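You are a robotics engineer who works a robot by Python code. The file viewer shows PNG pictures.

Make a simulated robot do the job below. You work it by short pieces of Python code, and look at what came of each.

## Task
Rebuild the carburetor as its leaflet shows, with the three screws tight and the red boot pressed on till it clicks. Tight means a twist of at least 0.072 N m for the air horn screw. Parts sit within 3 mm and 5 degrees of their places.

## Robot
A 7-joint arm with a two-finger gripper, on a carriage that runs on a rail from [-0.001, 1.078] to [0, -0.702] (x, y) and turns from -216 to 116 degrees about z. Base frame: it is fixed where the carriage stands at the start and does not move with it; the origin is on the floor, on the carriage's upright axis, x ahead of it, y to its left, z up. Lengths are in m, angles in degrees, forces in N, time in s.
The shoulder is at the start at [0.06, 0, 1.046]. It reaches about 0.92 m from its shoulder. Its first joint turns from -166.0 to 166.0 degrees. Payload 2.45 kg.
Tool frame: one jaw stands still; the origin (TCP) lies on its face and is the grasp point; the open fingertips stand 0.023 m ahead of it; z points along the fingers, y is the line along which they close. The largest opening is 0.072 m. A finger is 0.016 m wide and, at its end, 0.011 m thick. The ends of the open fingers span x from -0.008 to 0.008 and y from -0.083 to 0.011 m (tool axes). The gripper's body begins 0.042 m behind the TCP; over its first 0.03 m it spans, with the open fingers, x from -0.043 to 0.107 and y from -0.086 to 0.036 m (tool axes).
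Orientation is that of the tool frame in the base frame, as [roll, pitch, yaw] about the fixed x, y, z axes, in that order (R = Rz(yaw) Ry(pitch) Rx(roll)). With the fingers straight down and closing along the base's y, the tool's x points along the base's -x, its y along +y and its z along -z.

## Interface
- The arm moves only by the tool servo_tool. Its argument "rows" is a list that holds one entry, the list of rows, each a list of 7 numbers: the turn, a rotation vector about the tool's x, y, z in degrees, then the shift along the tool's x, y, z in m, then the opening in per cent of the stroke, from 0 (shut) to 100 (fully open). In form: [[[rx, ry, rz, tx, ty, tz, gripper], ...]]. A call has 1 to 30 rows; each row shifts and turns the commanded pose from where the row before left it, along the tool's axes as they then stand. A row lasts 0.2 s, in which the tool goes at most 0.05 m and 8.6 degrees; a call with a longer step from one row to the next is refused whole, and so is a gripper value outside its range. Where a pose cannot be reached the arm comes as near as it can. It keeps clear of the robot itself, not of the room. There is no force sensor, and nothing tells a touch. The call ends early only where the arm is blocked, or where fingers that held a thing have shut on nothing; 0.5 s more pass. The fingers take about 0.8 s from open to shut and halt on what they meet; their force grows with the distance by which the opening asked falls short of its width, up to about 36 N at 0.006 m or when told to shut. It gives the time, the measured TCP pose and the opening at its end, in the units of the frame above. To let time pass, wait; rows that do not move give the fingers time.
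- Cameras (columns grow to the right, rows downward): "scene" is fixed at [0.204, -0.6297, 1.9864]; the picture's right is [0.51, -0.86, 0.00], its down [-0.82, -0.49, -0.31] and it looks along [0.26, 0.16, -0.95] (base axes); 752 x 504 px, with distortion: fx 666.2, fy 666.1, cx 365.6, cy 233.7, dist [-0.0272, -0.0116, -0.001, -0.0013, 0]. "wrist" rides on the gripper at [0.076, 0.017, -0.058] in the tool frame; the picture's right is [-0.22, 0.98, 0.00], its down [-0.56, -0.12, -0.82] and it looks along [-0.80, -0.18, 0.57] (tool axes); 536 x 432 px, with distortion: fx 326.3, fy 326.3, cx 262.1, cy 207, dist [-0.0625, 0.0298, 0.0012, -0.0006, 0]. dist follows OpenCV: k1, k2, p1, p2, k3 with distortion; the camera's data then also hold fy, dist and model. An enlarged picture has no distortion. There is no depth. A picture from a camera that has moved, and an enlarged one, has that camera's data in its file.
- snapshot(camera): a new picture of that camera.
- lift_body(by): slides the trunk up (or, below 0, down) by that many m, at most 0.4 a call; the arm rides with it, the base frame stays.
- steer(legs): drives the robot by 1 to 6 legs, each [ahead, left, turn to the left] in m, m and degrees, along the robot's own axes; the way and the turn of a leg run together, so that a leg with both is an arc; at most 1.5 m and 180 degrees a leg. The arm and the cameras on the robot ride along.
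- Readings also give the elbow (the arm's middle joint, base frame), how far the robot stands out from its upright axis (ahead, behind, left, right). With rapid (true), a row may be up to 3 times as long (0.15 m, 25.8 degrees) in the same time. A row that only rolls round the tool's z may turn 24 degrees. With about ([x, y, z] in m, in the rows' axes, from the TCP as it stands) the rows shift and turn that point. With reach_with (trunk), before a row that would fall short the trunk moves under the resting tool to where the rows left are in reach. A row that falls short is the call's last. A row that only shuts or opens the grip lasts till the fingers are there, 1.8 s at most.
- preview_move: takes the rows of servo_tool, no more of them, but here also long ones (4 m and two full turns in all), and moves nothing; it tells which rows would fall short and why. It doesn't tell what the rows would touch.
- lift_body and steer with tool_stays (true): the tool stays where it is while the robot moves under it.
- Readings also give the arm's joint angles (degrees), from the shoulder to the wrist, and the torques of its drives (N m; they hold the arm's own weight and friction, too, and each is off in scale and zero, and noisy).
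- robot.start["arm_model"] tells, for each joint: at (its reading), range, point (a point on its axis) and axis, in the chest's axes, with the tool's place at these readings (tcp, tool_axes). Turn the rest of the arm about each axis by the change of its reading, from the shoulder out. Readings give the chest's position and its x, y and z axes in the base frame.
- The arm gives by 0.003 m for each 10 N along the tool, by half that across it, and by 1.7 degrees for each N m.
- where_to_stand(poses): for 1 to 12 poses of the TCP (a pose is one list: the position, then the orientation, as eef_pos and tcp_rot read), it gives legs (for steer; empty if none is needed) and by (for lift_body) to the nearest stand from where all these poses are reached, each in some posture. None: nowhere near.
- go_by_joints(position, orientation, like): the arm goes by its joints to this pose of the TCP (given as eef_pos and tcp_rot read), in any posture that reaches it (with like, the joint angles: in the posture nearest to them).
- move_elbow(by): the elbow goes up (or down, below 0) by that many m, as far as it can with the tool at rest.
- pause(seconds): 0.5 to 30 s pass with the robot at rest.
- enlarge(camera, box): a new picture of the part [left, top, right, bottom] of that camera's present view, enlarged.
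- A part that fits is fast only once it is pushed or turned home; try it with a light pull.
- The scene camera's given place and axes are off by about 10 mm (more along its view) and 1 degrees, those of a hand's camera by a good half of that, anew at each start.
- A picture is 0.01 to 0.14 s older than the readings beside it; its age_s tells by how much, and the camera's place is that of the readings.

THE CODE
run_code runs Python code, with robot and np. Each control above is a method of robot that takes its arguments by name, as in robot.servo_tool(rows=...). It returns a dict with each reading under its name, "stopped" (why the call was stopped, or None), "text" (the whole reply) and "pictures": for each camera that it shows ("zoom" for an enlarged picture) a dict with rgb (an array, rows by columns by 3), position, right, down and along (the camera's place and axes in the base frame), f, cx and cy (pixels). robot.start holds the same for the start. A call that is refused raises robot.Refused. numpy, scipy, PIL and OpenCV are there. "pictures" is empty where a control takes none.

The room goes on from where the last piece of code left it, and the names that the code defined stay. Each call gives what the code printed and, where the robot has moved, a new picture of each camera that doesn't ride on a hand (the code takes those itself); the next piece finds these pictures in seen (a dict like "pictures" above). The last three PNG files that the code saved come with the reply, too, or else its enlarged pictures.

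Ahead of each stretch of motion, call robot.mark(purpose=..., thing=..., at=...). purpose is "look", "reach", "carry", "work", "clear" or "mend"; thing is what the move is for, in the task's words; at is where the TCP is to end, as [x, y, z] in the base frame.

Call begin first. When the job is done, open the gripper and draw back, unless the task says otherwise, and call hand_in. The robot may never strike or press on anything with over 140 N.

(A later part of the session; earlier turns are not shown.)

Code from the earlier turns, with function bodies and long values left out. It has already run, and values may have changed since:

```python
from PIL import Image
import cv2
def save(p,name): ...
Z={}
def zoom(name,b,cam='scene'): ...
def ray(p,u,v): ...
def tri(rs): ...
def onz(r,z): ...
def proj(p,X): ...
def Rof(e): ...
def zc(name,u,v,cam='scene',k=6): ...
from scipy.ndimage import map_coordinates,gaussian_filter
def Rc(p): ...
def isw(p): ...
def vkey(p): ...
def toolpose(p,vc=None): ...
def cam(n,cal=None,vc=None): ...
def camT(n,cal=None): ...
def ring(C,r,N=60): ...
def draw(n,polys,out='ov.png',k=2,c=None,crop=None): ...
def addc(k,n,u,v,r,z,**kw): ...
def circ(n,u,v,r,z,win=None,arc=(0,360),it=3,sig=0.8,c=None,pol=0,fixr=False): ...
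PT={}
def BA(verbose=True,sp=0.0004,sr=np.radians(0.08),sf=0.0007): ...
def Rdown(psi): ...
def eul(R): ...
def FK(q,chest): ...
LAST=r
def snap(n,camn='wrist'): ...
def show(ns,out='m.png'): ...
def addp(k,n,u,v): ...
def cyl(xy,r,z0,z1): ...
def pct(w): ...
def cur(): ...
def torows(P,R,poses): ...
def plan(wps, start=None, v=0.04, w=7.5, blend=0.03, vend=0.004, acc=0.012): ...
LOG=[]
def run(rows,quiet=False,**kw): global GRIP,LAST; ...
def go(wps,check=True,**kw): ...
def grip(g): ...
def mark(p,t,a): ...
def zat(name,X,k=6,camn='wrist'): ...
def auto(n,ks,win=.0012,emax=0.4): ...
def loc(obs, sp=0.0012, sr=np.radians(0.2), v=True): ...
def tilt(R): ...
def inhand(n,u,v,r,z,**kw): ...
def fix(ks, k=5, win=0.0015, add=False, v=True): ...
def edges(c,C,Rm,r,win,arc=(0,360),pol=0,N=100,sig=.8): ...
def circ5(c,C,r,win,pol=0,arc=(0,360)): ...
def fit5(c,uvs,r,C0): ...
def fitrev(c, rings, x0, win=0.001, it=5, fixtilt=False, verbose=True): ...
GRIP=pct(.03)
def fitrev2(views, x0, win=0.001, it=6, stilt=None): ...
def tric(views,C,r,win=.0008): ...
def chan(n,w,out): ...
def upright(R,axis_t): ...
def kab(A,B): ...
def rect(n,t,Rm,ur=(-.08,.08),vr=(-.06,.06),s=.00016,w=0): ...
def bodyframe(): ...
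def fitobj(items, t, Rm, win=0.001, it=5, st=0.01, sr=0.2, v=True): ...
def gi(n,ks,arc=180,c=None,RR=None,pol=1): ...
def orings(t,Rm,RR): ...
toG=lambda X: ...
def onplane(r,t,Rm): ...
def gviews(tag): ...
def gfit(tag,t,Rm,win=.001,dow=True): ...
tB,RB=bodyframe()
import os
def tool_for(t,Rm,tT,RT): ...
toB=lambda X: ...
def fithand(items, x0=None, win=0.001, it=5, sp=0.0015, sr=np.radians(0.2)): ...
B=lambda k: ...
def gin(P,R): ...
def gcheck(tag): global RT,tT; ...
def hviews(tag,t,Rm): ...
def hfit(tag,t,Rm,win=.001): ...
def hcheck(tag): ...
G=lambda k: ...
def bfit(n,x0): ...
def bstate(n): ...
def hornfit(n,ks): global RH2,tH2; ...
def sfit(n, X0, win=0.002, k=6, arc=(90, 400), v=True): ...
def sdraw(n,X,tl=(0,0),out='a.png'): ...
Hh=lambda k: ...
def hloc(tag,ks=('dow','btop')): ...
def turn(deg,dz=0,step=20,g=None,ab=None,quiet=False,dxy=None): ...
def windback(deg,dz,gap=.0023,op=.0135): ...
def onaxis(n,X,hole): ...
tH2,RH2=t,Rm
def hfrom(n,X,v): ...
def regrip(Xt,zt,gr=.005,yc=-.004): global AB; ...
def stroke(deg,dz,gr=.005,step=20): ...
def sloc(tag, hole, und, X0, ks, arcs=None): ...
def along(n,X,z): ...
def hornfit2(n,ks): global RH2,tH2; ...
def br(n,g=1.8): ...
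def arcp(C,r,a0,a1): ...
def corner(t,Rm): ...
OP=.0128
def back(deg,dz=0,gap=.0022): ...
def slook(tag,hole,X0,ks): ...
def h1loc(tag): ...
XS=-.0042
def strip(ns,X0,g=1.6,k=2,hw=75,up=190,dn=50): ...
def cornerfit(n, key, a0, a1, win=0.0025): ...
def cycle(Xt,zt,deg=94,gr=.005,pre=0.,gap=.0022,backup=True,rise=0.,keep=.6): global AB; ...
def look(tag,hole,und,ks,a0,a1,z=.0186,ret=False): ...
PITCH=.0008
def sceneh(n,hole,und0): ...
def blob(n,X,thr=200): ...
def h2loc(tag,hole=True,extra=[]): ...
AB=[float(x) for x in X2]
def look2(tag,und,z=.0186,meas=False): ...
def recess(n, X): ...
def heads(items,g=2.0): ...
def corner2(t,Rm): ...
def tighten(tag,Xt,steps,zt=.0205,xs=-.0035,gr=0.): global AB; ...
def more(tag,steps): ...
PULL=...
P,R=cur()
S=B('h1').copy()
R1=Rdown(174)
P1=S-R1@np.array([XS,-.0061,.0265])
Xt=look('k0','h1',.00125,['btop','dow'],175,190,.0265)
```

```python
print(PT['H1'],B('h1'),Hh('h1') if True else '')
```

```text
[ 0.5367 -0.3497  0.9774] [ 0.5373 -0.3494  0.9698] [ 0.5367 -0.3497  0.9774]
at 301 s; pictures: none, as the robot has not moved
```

```python
S=B('h1').copy();S[2]=tH2[2]+.00125+.004
draw('wk0',[corner(tB,RB),corner(tH2,RH2),ring(S,.00364),ring(S-[0,0,.004],.0045)])
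```

```text
at 301 s; pictures: ov.png
```

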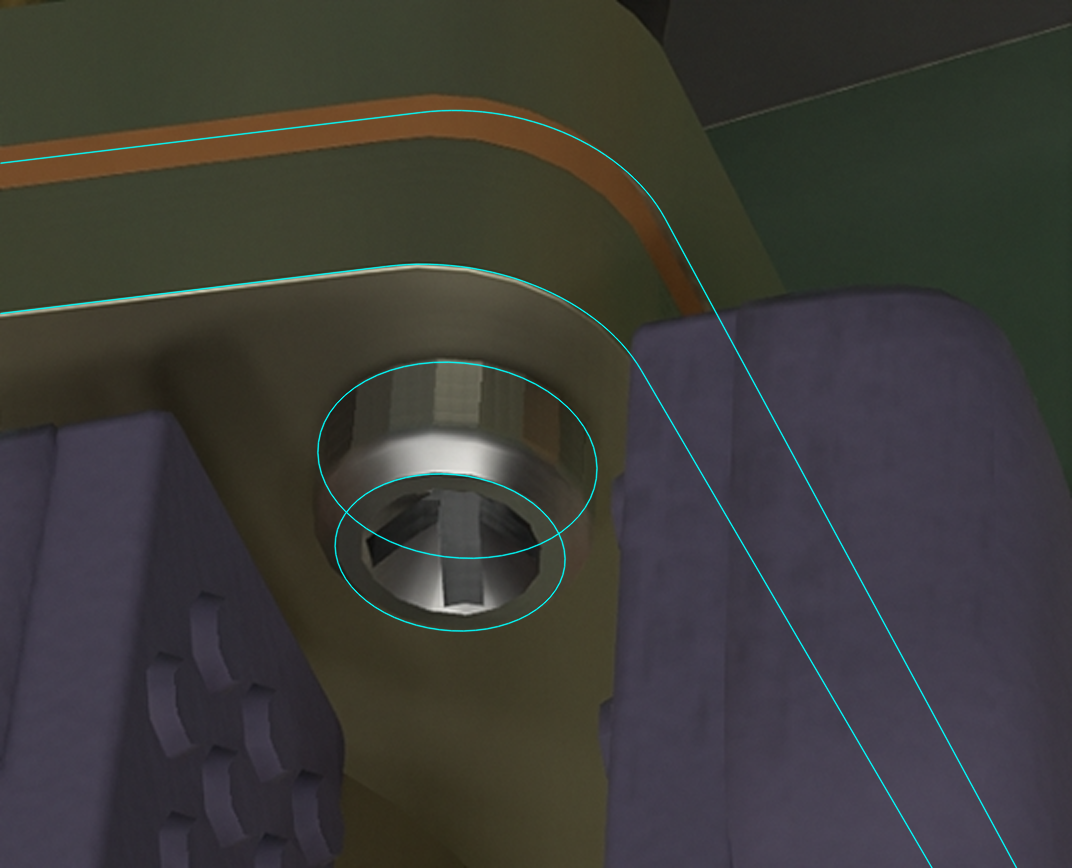

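```python
d=Xt-np.array([XS,-.0061,.0200]);print(d)
P,R=cur();mark('reach','air horn screw',P+R@d)
run([[0,0,0,float(d[0]),float(d[1]),.001,GRIP],[0,0,0,0,0,.002,GRIP],[0,0,0,0,0,float(d[2]-.003),GRIP]])
Xt=look('k1','h1',.0015,['btop','dow'],175,190,.0200)
S=B('h1').copy();S[2]=tH2[2]+.0015+.004
draw('wk1',[corner(tB,RB),corner(tH2,RH2),ring(S,.00364)])
```

```text
[ 0.0011 -0.0023  0.006 ]
3 rows t 301.7 [0.532, -0.3424, 1.0036] [179.8, 0.2, 173.6] open 0.0124 q [1.3, 27.1, 5.0, 109.0, -16.4, 51.0, -1.7] tau [1.19, -19.59, 0.02, -6.96, -0.11, 0.1, 0.08]
k1 top in tool [-4.38 -5.47 19.41] tips 1.90 assumed 1.50 edge dev 0.44 e 0.21
at 302 s; pictures: scene, wk1.png, ov.png
```

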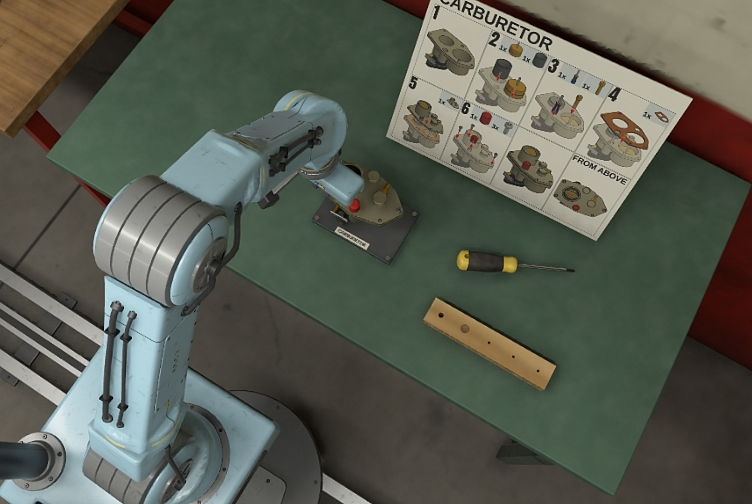

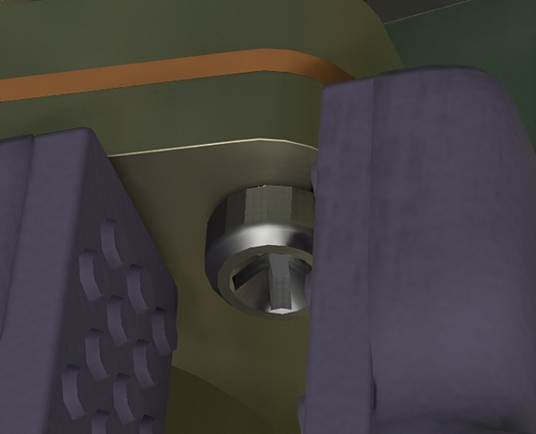

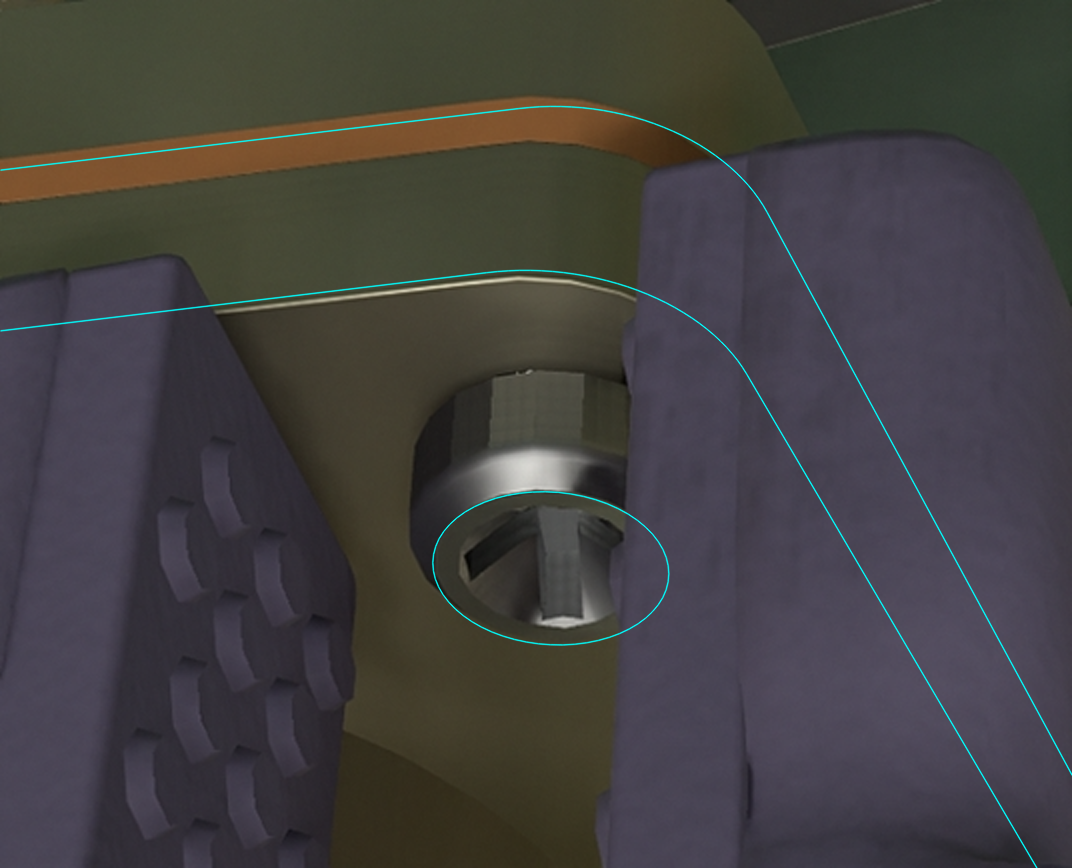

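```python
und=.0014;HS=[('wk1',Xt)];K=1
def h1strokes(n):
    global und,Xt,K
    for i in range(n):
        zt=min(.0205,max(.0186,.0205-und+.0002))
        cycle(Xt,zt,gr=.004);und=max(0,und-PITCH*92/360);K+=1
        Xt=look('k%d'%K,'h1',und,['btop','dow'],175,190,zt);print('   j2',LAST['joint torques'][1])
        HS.append(('wk%d'%K,Xt))
    heads(HS[-6:])
P,R=cur();mark('work','air horn screw',P)
h1strokes(4)
S=B('h1').copy();S[2]=tH2[2]+und+.004
draw('wk%d'%K,[corner(tB,RB),corner(tH2,RH2),ring(S,.00364)])
```

```text
end of stroke tau [-0.34, -19.4, -1.24, -6.26, 0.23, 0.78, 0.04] open 0.0086 yaw 79.5
k2 top in tool [-3.66 -6.   19.86] tips 2.01 assumed 1.20 edge dev 0.42 e 0.28
   j2 -20.05
  end of stroke tau [1.38, -19.34, -1.49, -5.89, -0.14, 0.68, 0.01] open 0.008 yaw 79.5
k3 top in tool [-4.95 -7.28 19.24] tips 1.21 assumed 0.99 edge dev 0.39 e 0.28
   j2 -19.99
  end of stroke tau [2.27, -20.79, -3.75, -6.63, -0.57, 0.31, 0.04] open 0.0076 yaw 79.5
k4 top in tool [-3.69 -5.5  19.61] tips 1.38 assumed 0.79 edge dev 0.42 e 0.25
   j2 -19.6
  end of stroke tau [0.88, -20.4, -2.37, -6.06, -0.25, 0.62, 0.07] open 0.0086 yaw 79.5
k5 top in tool [-4.87 -6.43 20.48] tips 2.04 assumed 0.58 edge dev 0.43 e 0.31
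   j2 -19.88
at 321 s; pictures: scene, heads.png, ov.png
```

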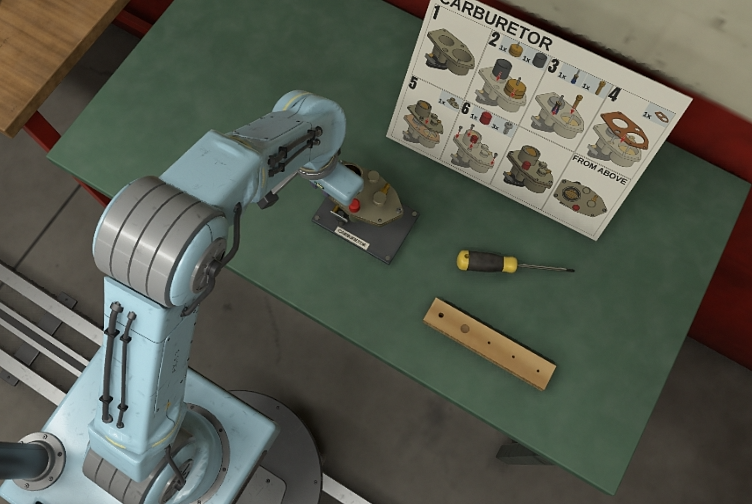

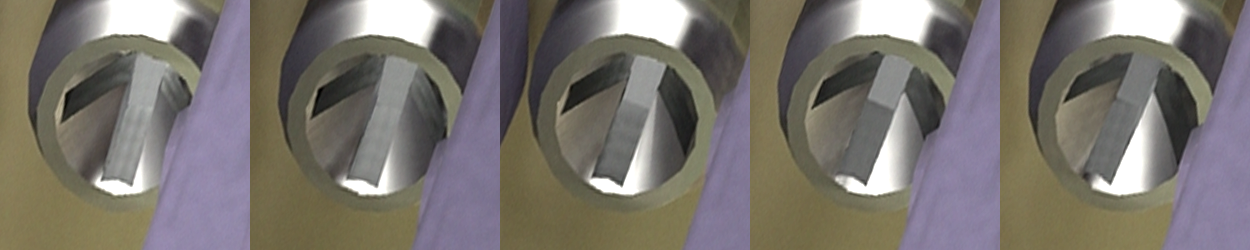

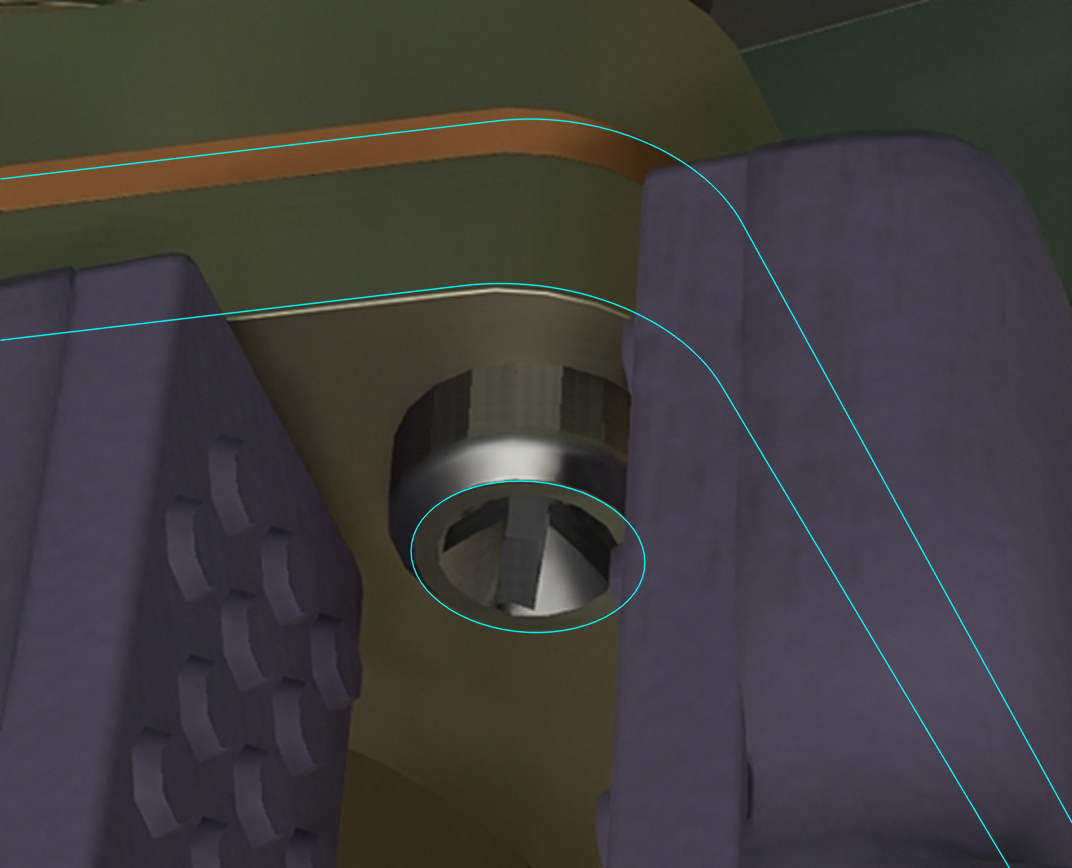

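```python
und+=.15
h1strokes(2)
S=B('h1').copy();S[2]=tH2[2]+und+.004
draw('wk%d'%K,[corner(tB,RB),corner(tH2,RH2),ring(S,.00364)])
```

```text
end of stroke tau [0.45, -18.36, -1.72, -6.51, 0.08, 0.26, 0.06] open 0.0081 yaw 79.6
rej btop 1.1542883168128277
rej dow 1.1213123843985486
k6 top in tool [-1.26 -4.35 17.26] tips 148.63 assumed 150.38 edge dev 1.86 e 1.12
   j2 -19.28
STOPPED time: 329.1
eef_pos: [0.538, -0.3381, 1.0034]
tcp_rot: [180.0, -1.2, 83.2]
opening: 0.0
joint angles: [-15.7, 28.7, -17.2, 107.6, -1.0, 53.0, 73.9]
joint torques: [1.83, -19.13, -3.2, -7.0, -0.56, -0.12, 0.08]
elbow: [0.2833, -0.3175, 1.3837]
joints allow a turn about the tool's z of: [210.0, -290.0]
trunk travel left (down, up): [-0.53, 0.06]
robot x, y, heading: [0.0006, -0.3645, -0.1]
stands out: [0.595, 0.228, 1.653, 0.547]
chest position: [-0.0005, -0.3656, 1.0475]
chest axes: [[1.0, -0.0006, 0.0001], [0.0006, 1.0, -0.0004], [-0.0001, 0.0004, 1.0]]
stopped in row 8: the held thing left the tool; the commanded pose is now the measured one
Traceback (most recent call last):
  File "code138", line 2, in <module>
    h1strokes(2)
    ~~~~~~~~~^^^
  File "code137", line 6, in h1strokes
    cycle(Xt,zt,gr=.004);und=max(0,und-PITCH*92/360);K+=1
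    ~~~~~^^^^^^^^^^^^^^^
  File "code115", line 10, in cycle
    r=run(rows,about=AB,quiet=True);print('  end of stroke tau',r['joint torques'],'open',r['opening'],'yaw',r['tcp_rot'][2])
  File "code17", line 41, in run
    if r['stopped']: print('STOPPED',r['text']);raise RuntimeError('stopped')
                                                ^^^^^^^^^^^^^^^^^^^^^^^^^^^^^
RuntimeError: stopped
at 329 s; pictures: scene, wk6.png
```

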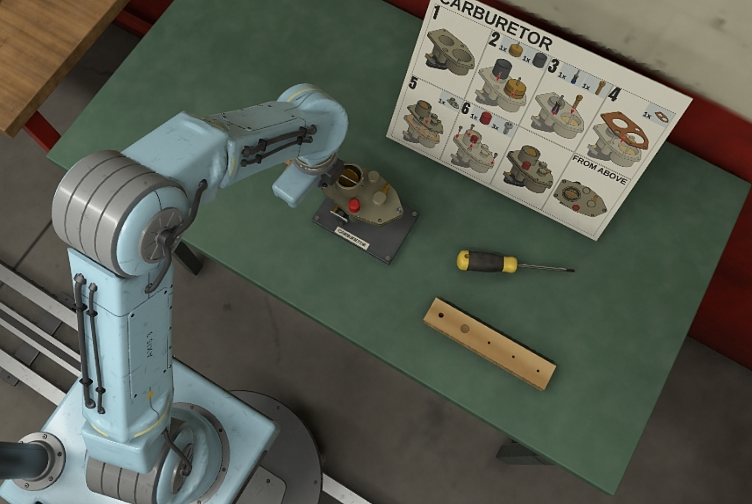

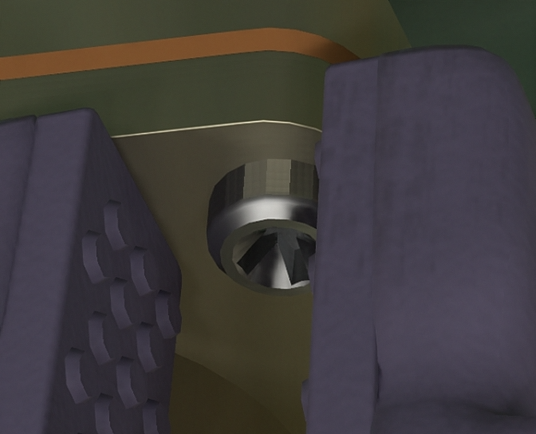

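```python
und=.0004
snap('w0');print(cur(),GRIP)
zat('w1',np.r_[B('h1')[:2],tH2[2]+.002],4)
zc('s1',345,180)
```

```text
(array([ 0.5378, -0.338 ,  1.0028]), array([[ 0.1138,  0.9935,  0.0012],
       [ 0.9933, -0.1138,  0.0187],
       [ 0.0187, -0.0009, -0.9998]])) 5.555555555555556
at 329 s; pictures: w0.png, w1.png, s1.png
```

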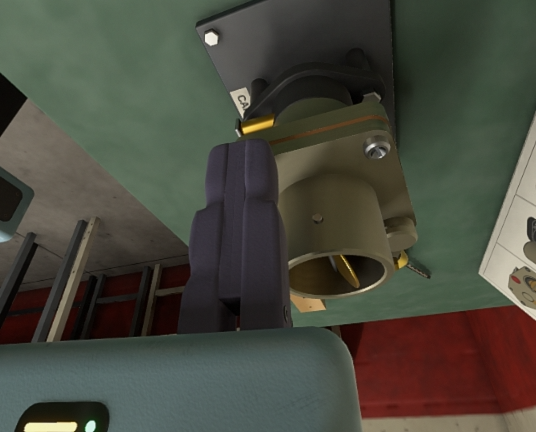

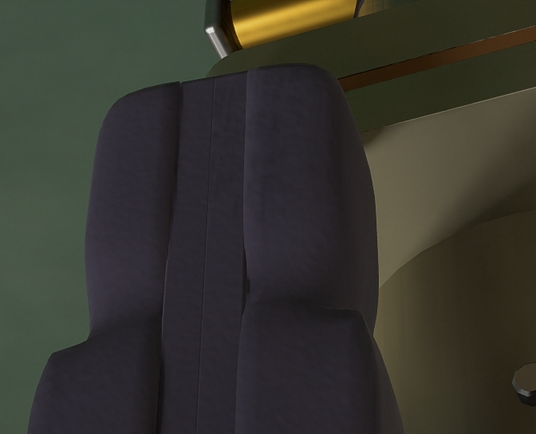

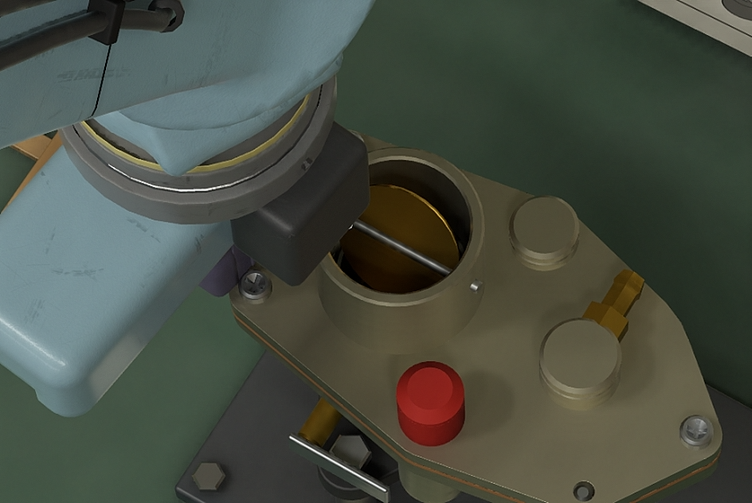

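```python
print(tH2)
print(sceneh('s1','h1',.0003),sceneh('s1','h3',.0013))
Image.fromarray(cv2.resize(Z['s1']['rgb'][250:330,210:300],None,fx=8,fy=8,interpolation=cv2.INTER_CUBIC)).save('a.png')
```

```text
[ 0.5613 -0.4094  0.9774]
h1 scene: r 4.42 e 1.45 miss [ 0.1  -0.11] underside 0.92
h3 scene: r 4.07 e 0.34 miss [-0.13  0.29] underside 2.47
0.0009237581736342149 0.0024721932917868283
at 329 s; pictures: a.png
```

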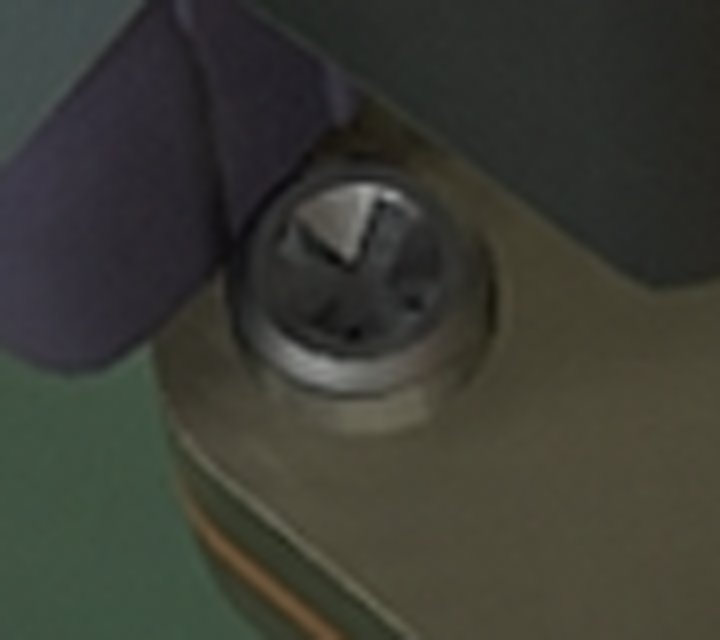

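```python
und=.0005
S=B('h1').copy();S[2]=tH2[2]+und+.004
P,R=cur()
wp=[(P+[0,.001,.005],Rdown(86),pct(.006))]
for psi,o in [(115,[-.0085,-.004,.0268]),(145,[-.0055,-.0061,.0268]),(174,[XS,-.0061,.026])]:
    wp.append((S-Rdown(psi)@np.array(o),Rdown(psi),pct(OP)))
mark('mend','air horn screw',wp[-1][0])
go(wp,w=8.3,blend=.003,vend=.003)
Xt=look('k7','h1',und,['btop','dow'],175,190,.026)
draw('wk7',[corner(tB,RB),corner(tH2,RH2),ring(S,.00364),ring(S-[0,0,.004],.0045)])
```

```text
12 rows t 332.0 [0.5325, -0.3442, 1.0098] [-179.5, 0.0, 174.2] open 0.0129 q [0.8, 26.8, 4.6, 108.3, -17.4, 52.5, -2.3] tau [0.62, -18.71, -0.15, -7.03, -0.12, 0.09, 0.08]
k7 top in tool [-3.52 -4.58 26.3 ] tips 7.75 assumed 0.50 edge dev 0.76 e 0.29
at 332 s; pictures: scene, wk7.png, ov.png
```

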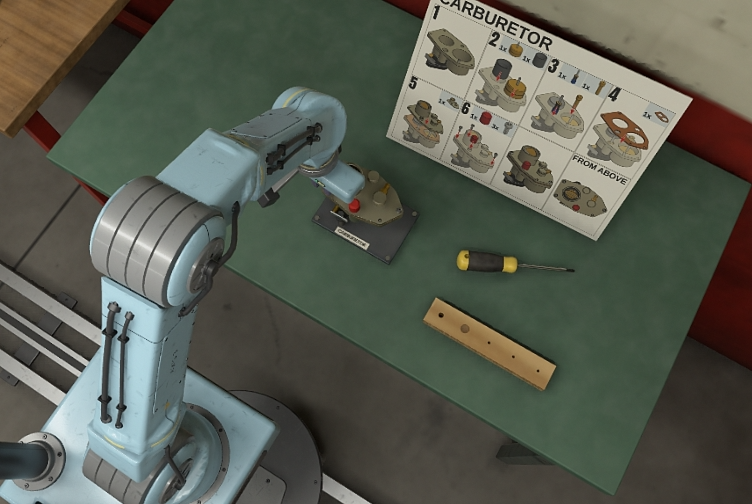

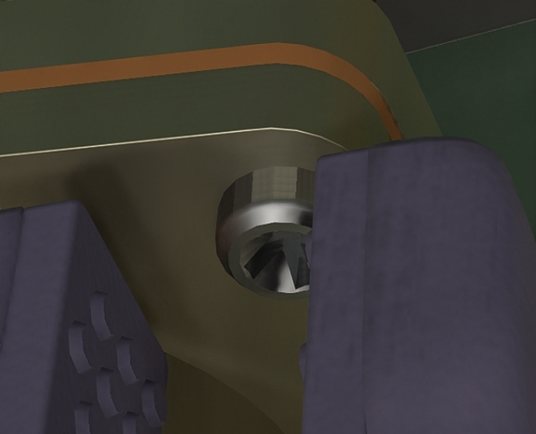

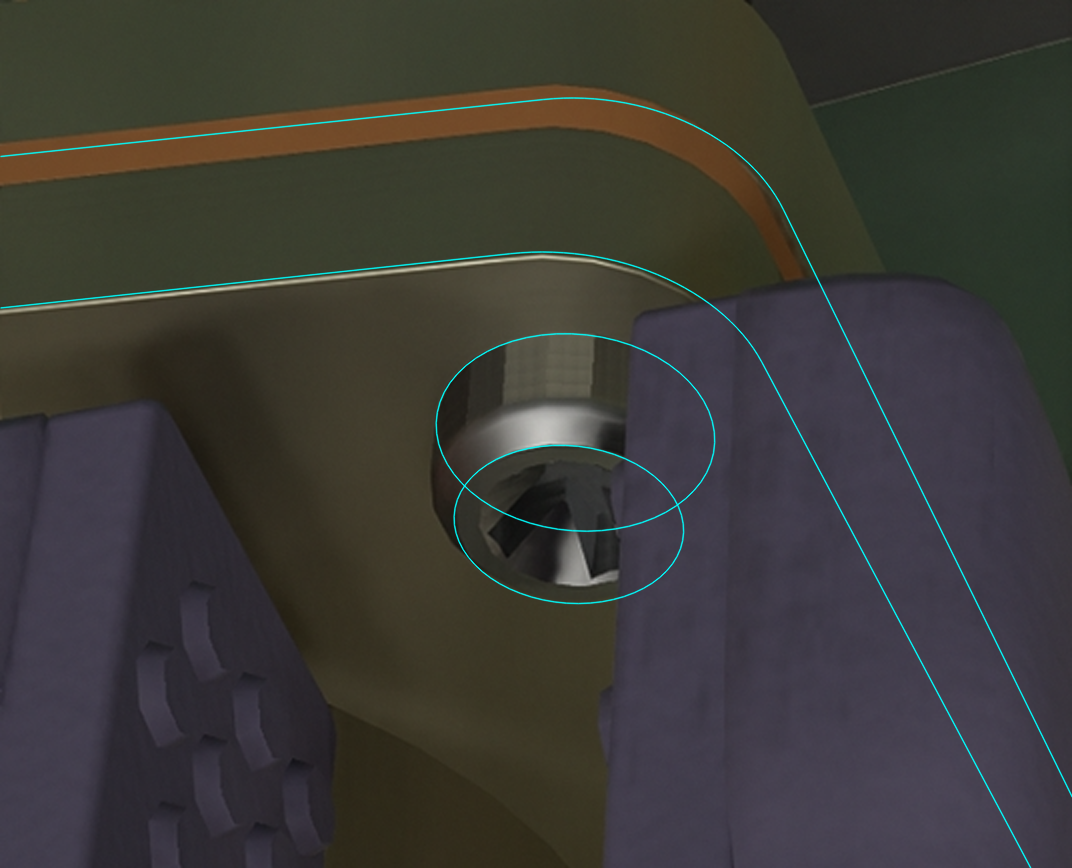

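```python
def edgeoff(n,Xt):
    # distances of flange edges from the screw's top, in the tool frame, on the plane of a seated head
    c=camT(n);uv,rr,e_,C=circ(n,*proj(c,Xt)[0],.00364,Xt[2],win=.0002,c=c,arc=(200,380),fixr=True)
    R=Rdown(174);out=[]
    for dz,pol in [(.0045,0),(.0045+.0076,1)]:
        xs=np.arange(-.0095,-.0055,.00001);ys=np.linspace(-.006,-.002,30)
        Q=np.array([[C+R.T@np.array([x+y*.194,y,-dz]) for x in xs] for y in ys]);uv=proj(c,Q.reshape(-1,3))
        im=c['rgb'].astype(float);ch=im.sum(2) if pol==0 else im[...,0]-im[...,1]
        I=map_coordinates(gaussian_filter(ch,.7),[uv[:,1],uv[:,0]],order=3).reshape(len(ys),-1).mean(0)
        out.append(xs[I.argmax() if pol==0 else np.gradient(I).argmax()]*1000)
    return np.round(C*1000,2),np.round(out,3)
X6=onz(ray(camT('wk6'),277,257),.0193)
for n,X in HS[:5]+[('wk6',X6),('wk7',Xt)]: print(n,edgeoff(n,X))
heads([HS[4],('wk6',X6),('wk7',Xt)])
```

```text
wk1 (array([-4.33, -5.39, 19.41]), array([-8.15, -8.42]))
wk2 (array([-3.65, -5.91, 19.86]), array([-7.99, -8.28]))
wk3 (array([-4.89, -7.16, 19.24]), array([-7.76, -8.05]))
wk4 (array([-3.65, -5.4 , 19.61]), array([-7.57, -7.88]))
wk5 (array([-4.85, -6.32, 20.48]), array([-7.32, -7.7 ]))
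wk6 (array([-3.53, -5.08, 19.3 ]), array([-7.39, -7.77]))
wk7 (array([-3.5 , -4.48, 26.3 ]), array([-7.45, -7.76]))
at 332 s; pictures: heads.png
```

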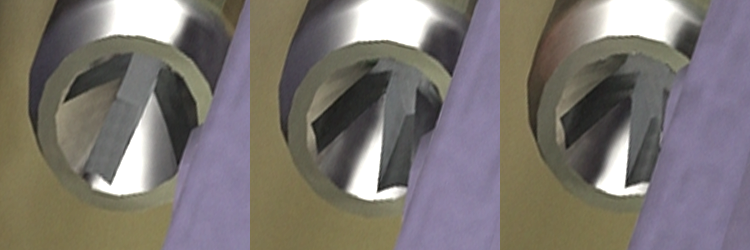

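```python
und=.00055
d=Xt-np.array([XS,-.0061,.0210]);print(d)
P,R=cur();mark('reach','air horn screw',P+R@d)
run([[0,0,0,float(d[0]),float(d[1]),.001,GRIP],[0,0,0,0,0,.002,GRIP],[0,0,0,0,0,float(d[2]-.003),GRIP]])
K=8;Xt=look('k8','h1',und,['btop','dow'],175,190,.0210);HS=[('wk8',Xt)];print(edgeoff('wk8',Xt))
def h1strokes(n):
    global und,Xt,K
    for i in range(n):
        assert 0<=und<.002 and np.abs(Xt-[XS,-.0061,.0203]).max()<.0025,(und,Xt)
        zt=min(.0206,max(.0186,.0205-und+.0003))
        cycle(Xt,zt,gr=.004);und=max(0,und-PITCH*92/360);K+=1
        Xt=look('k%d'%K,'h1',und,['btop','dow'],175,190,zt);print('   j2',LAST['joint torques'][1],edgeoff('wk%d'%K,Xt)[1])
        HS.append(('wk%d'%K,Xt))
    heads(HS[-6:])
P,R=cur();mark('work','air horn screw',P)
h1strokes(1)
```

```text
[0.0007 0.0015 0.0053]
3 rows t 333.0 [0.5328, -0.3418, 1.0029] [-179.6, -0.1, 173.9] open 0.0129 q [0.5, 27.3, 4.5, 108.7, -17.1, 51.4, -1.5] tau [0.56, -19.77, 0.17, -6.91, -0.16, 0.09, 0.05]
rej btop 1.2636521366628344
k8 top in tool [-4.72 -6.83 20.78] tips 2.29 assumed 0.55 edge dev 0.44 e 0.29
(array([-4.71, -6.77, 20.78]), array([-7.45, -7.82]))
  end of stroke tau [0.73, -19.89, -1.72, -6.74, -0.14, 0.25, 0.07] open 0.0082 yaw 80.2
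k9 top in tool [-3.33 -6.47 19.64] tips 0.92 assumed 0.35 edge dev 0.67 e 0.23
   j2 -19.31 [-7.43 -7.78]
at 338 s; pictures: scene, heads.png
```

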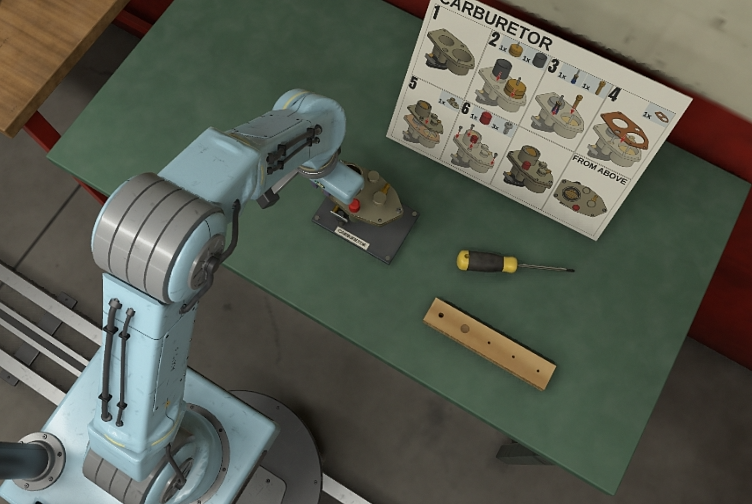

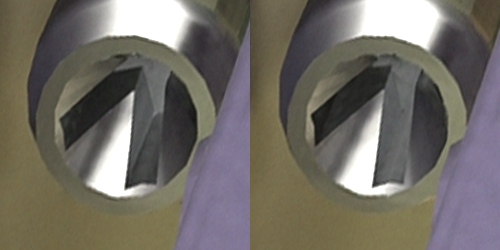

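```python
P,R=cur();mark('work','air horn screw',P)
HS=[HS[-1]]
tighten('t1',Xt,[14,14,14],zt=.0205)
for n,X in HS[1:]: print(n,X)
```

```text
closed 0.0082 [-0.76, -19.84, 0.94, -6.22, 0.16, 0.44, 0.1]
turn 14 0.0088 160.1 [-0.34, -19.53, 0.53, -7.52, 0.2, 0.04, 0.1]
wt1_0 top in tool [-2.3893 -3.2803 20.5   ] r 3.543 e 0.29
turn 14 0.0078 146.4 [0.39, -19.23, -0.52, -7.06, -0.04, 0.56, 0.18]
wt1_1 top in tool [-2.6577 -3.3544 20.5   ] r 3.531 e 0.29
turn 14 0.0089 132.3 [0.81, -20.09, -0.79, -6.44, -0.01, 0.33, 0.09]
wt1_2 top in tool [-3.1252 -3.1193 20.5   ] r 3.516 e 0.32
wt1_0 [-0.0024 -0.0033  0.0205]
wt1_1 [-0.0027 -0.0034  0.0205]
wt1_2 [-0.0031 -0.0031  0.0205]
at 341 s; pictures: scene, heads.png
```

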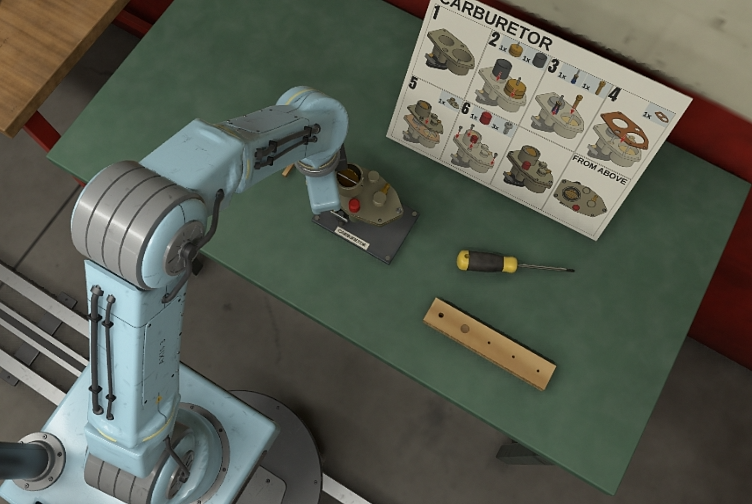

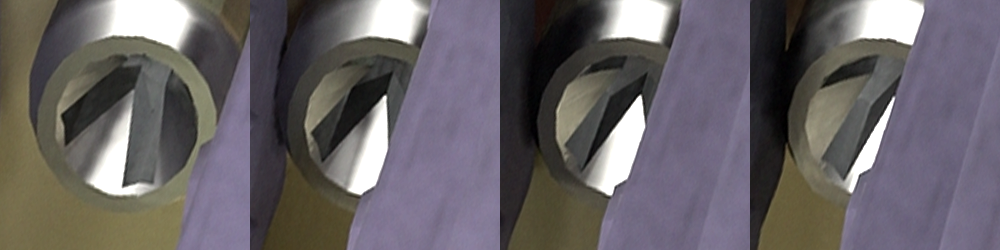

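```python
print([k for k in Z][-60:])
snap('w0')
save(Z['wt1_2'],'a.png')
```

```text
['w89', 'w90', 'w90b', 'w90c', 'w91', 'w92', 'w92b', 'w92c', 'w93', 's93', 'l93htop', 'l93t', 'w94', 'w94b', 'w94c', 'w95', 'w96', 'w96b', 'w96c', 'w96_0', 'w96_1', 'w96_2', 'w97_0', 'w97_1', 'wk0', 'lk0btop', 'lk0dow', 'w0', 'wk1', 'lk1btop', 'lk1dow', 'wk2', 'lk2btop', 'lk2dow', 'wk3', 'lk3btop', 'lk3dow', 'wk4', 'lk4btop', 'lk4dow', 'wk5', 'lk5btop', 'lk5dow', 'wk6', 'lk6btop', 'lk6dow', 'w1', 's1', 'wk7', 'lk7btop', 'lk7dow', 'wk8', 'lk8btop', 'lk8dow', 'wk9', 'lk9btop', 'lk9dow', 'wt1_0', 'wt1_1', 'wt1_2']
at 341 s; pictures: w0.png, a.png
```

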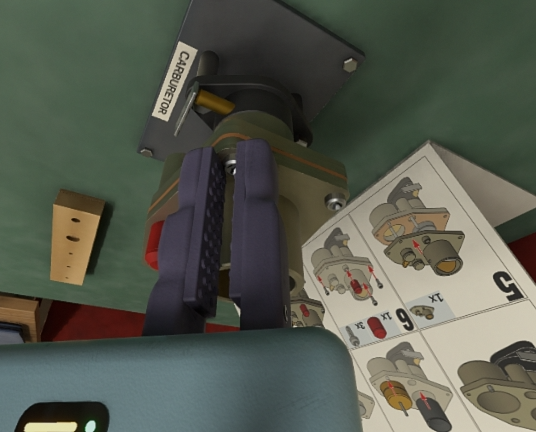

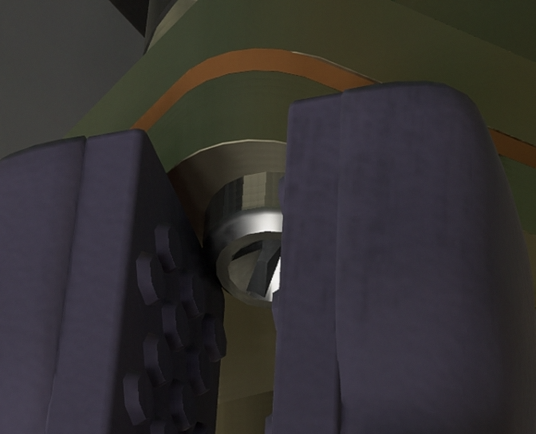

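```python
for n in ['w96_0','w96_1','w96_2','w97_1','wt1_0','wt1_1','wt1_2']:
    c=camT(n);best=None
    for dx in (-.001,0,.001):
        uv,rr,e_,C=circ(n,*proj(c,np.array([-.0032+dx,-.0034,.0205]))[0],.00364,.0205,win=.0005,c=c,arc=(200,370),fixr=True)
        if best is None or e_<best[0]: best=(e_,C)
    print(n,best[0],best[1]*1000)
strip(['w96_2','wt1_0','wt1_2'],np.array([-.0032,-.0038,.0205]),hw=100,dn=70)
```

```text
w96_0 1.0704524818639412 [-4.4183 -3.512  20.5   ]
w96_1 0.9581576472527403 [-2.3994 -3.7231 20.5   ]
w96_2 0.8679173293456848 [-2.6092 -3.4213 20.5   ]
w97_1 0.8781676231585743 [-2.601  -3.3846 20.5   ]
wt1_0 0.5043479838813185 [-2.4273 -3.1693 20.5   ]
wt1_1 0.2882741648161193 [-2.6873 -3.2341 20.5   ]
wt1_2 0.4344319209847296 [-3.1552 -2.9806 20.5   ]
at 341 s; pictures: strip.png
```

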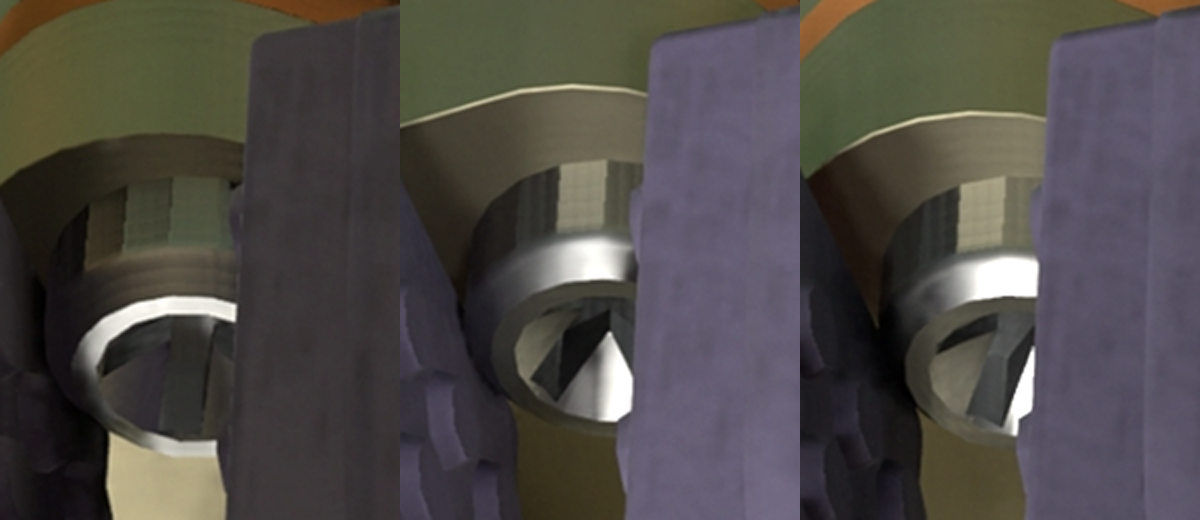

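```python
S2=B('h2').copy();S2[2]=tH2[2]+.004;S1=B('h1').copy();S1[2]=tH2[2]+.004
def h1loc(tag,n,X):
    zat('w'+tag+'b',PT['bolt1'],6);zat('w'+tag+'c',S2,6);os.remove('w'+tag+'b.png');os.remove('w'+tag+'c.png')
    obs=[('w'+tag+'b',*blob('w'+tag+'b',PT['bolt1']),PT['bolt1']),(n,*proj(camT(n),X)[0],S1)];P,R=loc(obs,v=False)
    Xs=sfit('w'+tag+'c',R.T@(S2-P),win=.0025,arc=(0,360),v=False);obs.append(('w'+tag+'c',*proj(camT('w'+tag+'c'),Xs)[0],S2));P,R=loc(obs)
    print('top in tool',R.T@(S1-P)*1000);return P,R
print(PT['bolt1'],proj(cam('w0'),PT['bolt1']))
h1loc('t1','wt1_2',HS[-1][1])
draw('wt1c',[corner(tB,RB),corner(tH2,RH2),ring(S2,.00364),ring(S2-[0,0,.004],.0045)],'a.png')
draw('wt1_2',[corner(tB,RB),corner(tH2,RH2),ring(S1,.00364),ring(S1-[0,0,.004],.0045)],'ov.png')
```

```text
[ 0.5141 -0.3395  0.8715] [[213.3265 -17.0822]]
Traceback (most recent call last):
  File "code147", line 8, in <module>
    h1loc('t1','wt1_2',HS[-1][1])
    ~~~~~^^^^^^^^^^^^^^^^^^^^^^^^
  File "code147", line 4, in h1loc
    obs=[('w'+tag+'b',*blob('w'+tag+'b',PT['bolt1']),PT['bolt1']),(n,*proj(camT(n),X)[0],S1)];P,R=loc(obs,v=False)
                       ~~~~^^^^^^^^^^^^^^^^^^^^^^^^^
  File "code119", line 9, in blob
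    L,_=label(im>thr);l=L[int(v),int(u)];assert l>0;cy,cx=center_of_mass(L==l);return cx,cy
                                                ^^^
AssertionError
at 341 s; pictures: 1233_zoom.png, 1235_zoom.png
```

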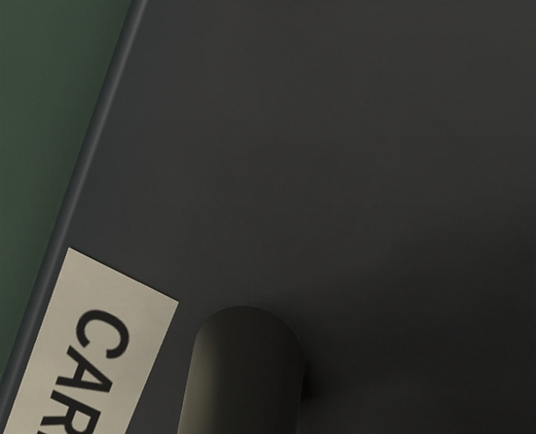

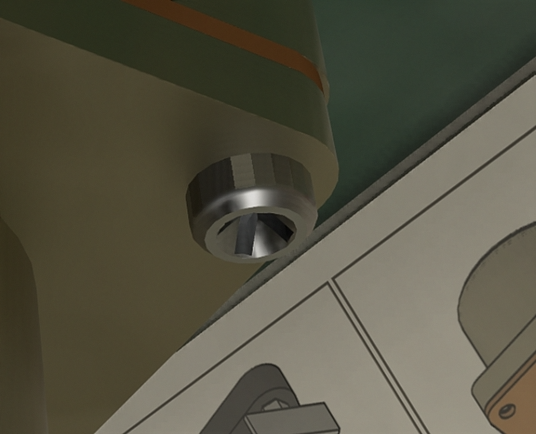

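```python
print({k:v for k,v in PT.items() if 'bolt' in k})
n='wt1_2';obs=[(n,*proj(camT(n),HS[-1][1])[0],S1)];P,R=loc(obs,v=False)
uv,rr,e,C=circ('wt1c',255,236,.00364,S2[2],win=.0003);print(uv,rr,e)
obs.append(('wt1c',*uv,S2));P,R=loc(obs);print('top in tool',R.T@(S1-P)*1000)
draw('wt1c',[corner(tB,RB),corner(tH2,RH2),ring(S2,.00364),ring(S2-[0,0,.004],.0045)],'a.png')
draw('wt1_2',[corner(tB,RB),corner(tH2,RH2),ring(S1,.00364),ring(S1-[0,0,.004],.0045)],'ov.png')
for l in LOG[-6:]: print(l['eef_pos'],l['opening'])
```

```text
{'bolt1': array([ 0.5141, -0.3395,  0.8715]), 'bolt2': array([ 0.5143, -0.4835,  0.8719]), 'bolt3': array([ 0.6086, -0.4833,  0.8715])}
[255.4187 234.93  ] 0.003628329106220649 0.187381029916246
loc [ 0.2422  0.9341 -1.1022] [0.0114 0.0488 0.0415] res 0.16
top in tool [-3.8839 -3.3786 21.1982]
[0.5409, -0.3456, 1.0025] 0.0082
[0.5331, -0.3431, 1.0023] 0.0124
[0.5327, -0.3454, 1.0034] 0.0082
[0.534, -0.3455, 1.003] 0.0088
[0.5348, -0.345, 1.0041] 0.0078
[0.5366, -0.3443, 1.0029] 0.0089
at 341 s; pictures: a.png, ov.png
```

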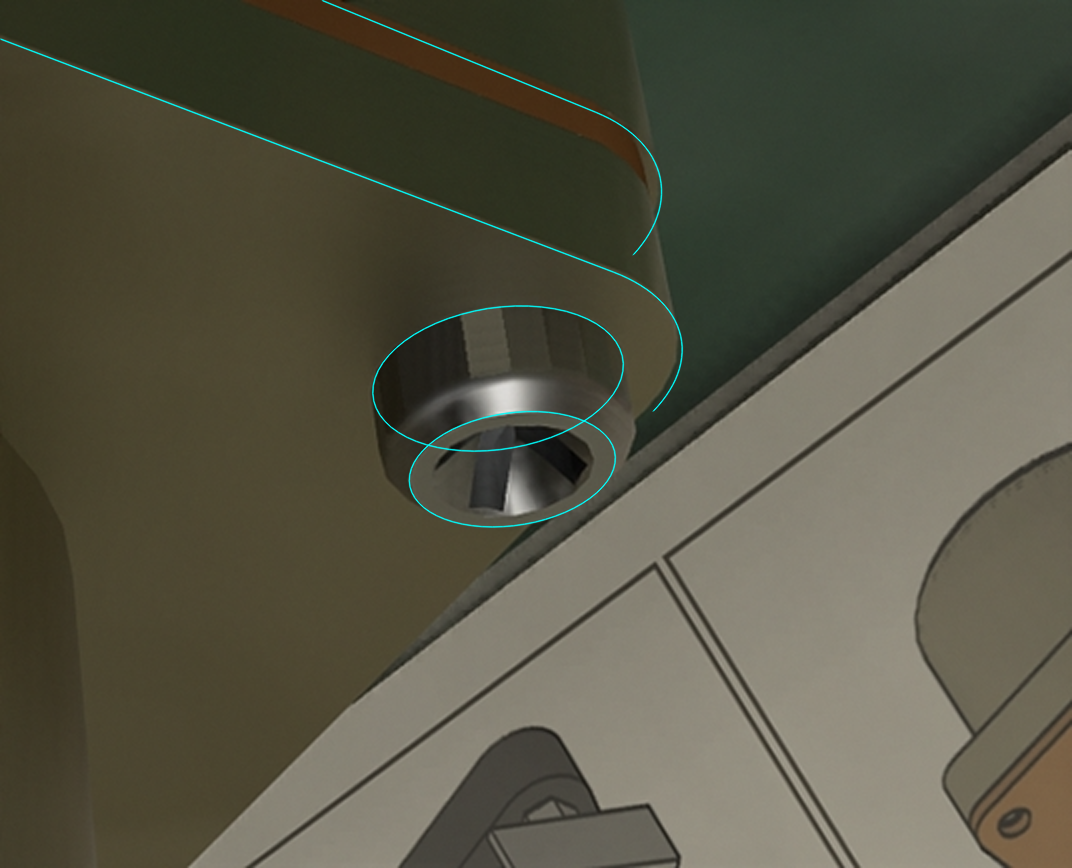

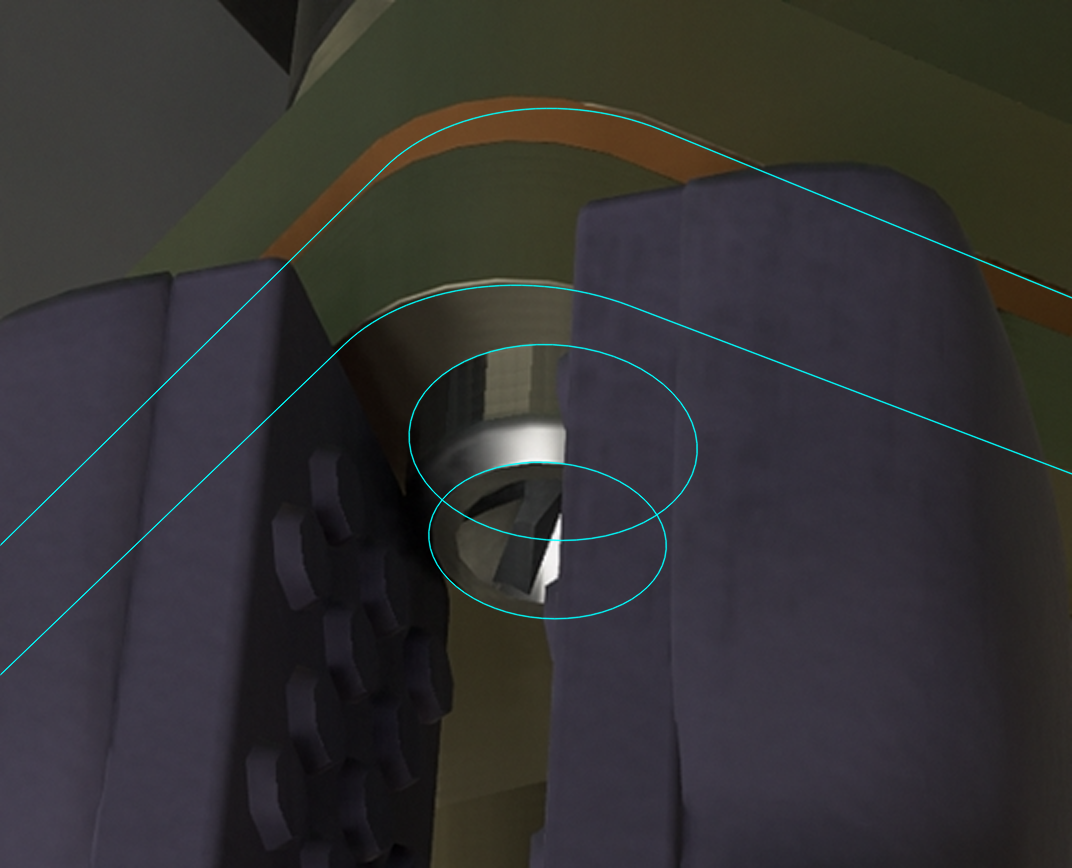

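```python
P,R=cur();mark('work','air horn screw',P)
r=run([[0,0,6,0,0,.0005,0],[0,0,6,0,0,.0005,0],[0,0,6,0,0,0,0],[0,0,6,0,0,0,0]],about=AB)
n='wt1_3';HS.append((n,sfit(n,AB,win=.002,arc=(160,380))));heads(HS[-4:])
for k in ['fdome','tdome']: print(k,Hh(k))
for l in LOG:
    if l['eef_pos'][1]<-.46 and l['eef_pos'][1]>-.49 and abs(l['eef_pos'][0]-.56)<.012 and l['time']>90: print(l['time'],l['eef_pos'],l['tcp_rot'],l['opening'],l['joint angles'],l['joint torques'][1])
```

```text
4 rows t 342.7 [0.5381, -0.345, 1.0026] [-179.9, 0.1, 108.4] open 0.0089 q [-10.9, 28.3, -11.3, 107.4, -6.4, 52.5, 53.3] tau [1.79, -20.11, -2.65, -6.23, -0.34, 0.21, 0.14]
wt1_3 top in tool [-3.7515 -3.2405 20.5   ] r 3.583 e 0.28
fdome [ 0.5614 -0.4376  0.9901]
tdome [ 0.5903 -0.4091  0.9854]
105.9 [0.5594, -0.472, 1.0116] [-180.0, -0.1, -160.0] 0.0078 [21.3, 31.5, 13.3, 100.0, -24.6, 58.0, -39.4] -21.78
107.5 [0.5582, -0.4696, 1.0025] [-180.0, -0.1, -160.0] 0.0078 [21.2, 32.1, 13.1, 100.8, -24.3, 56.3, -38.6] -22.18
109.6 [0.563, -0.4781, 1.0009] [180.0, -0.2, 39.5] 0.0073 [-7.0, 34.7, -28.3, 99.9, 4.9, 58.9, 94.4] -21.4
114.1 [0.5564, -0.4785, 1.002] [-179.9, -0.4, -19.9] 0.0138 [43.2, 38.6, 44.8, 101.1, -49.9, 62.9, -161.8] -20.79
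115.0 [0.5591, -0.4785, 1.004] [-179.7, -0.2, -20.0] 0.0079 [42.8, 38.8, 44.7, 100.6, -49.9, 63.5, -162.0] -21.16
119.0 [0.5589, -0.4788, 1.0029] [-179.7, 0.2, -20.4] 0.0079 [-17.4, 39.2, -45.2, 100.2, 16.0, 64.6, 141.4] -21.34
124.3 [0.558, -0.4806, 1.003] [-179.8, -0.3, -19.9] 0.0142 [43.4, 38.9, 45.2, 100.6, -50.3, 63.7, -162.1] -20.97
129.2 [0.559, -0.4772, 1.0016] [-179.7, 0.0, -20.2] 0.0081 [-17.2, 39.0, -44.8, 100.5, 16.1, 64.0, 141.6] -22.43
129.8 [0.5587, -0.4804, 1.002] [-179.7, 0.0, -20.3] 0.0142 [-17.1, 39.0, -44.9, 100.4, 16.0, 64.1, 141.5] -20.37
at 343 s; pictures: scene, heads.png
```

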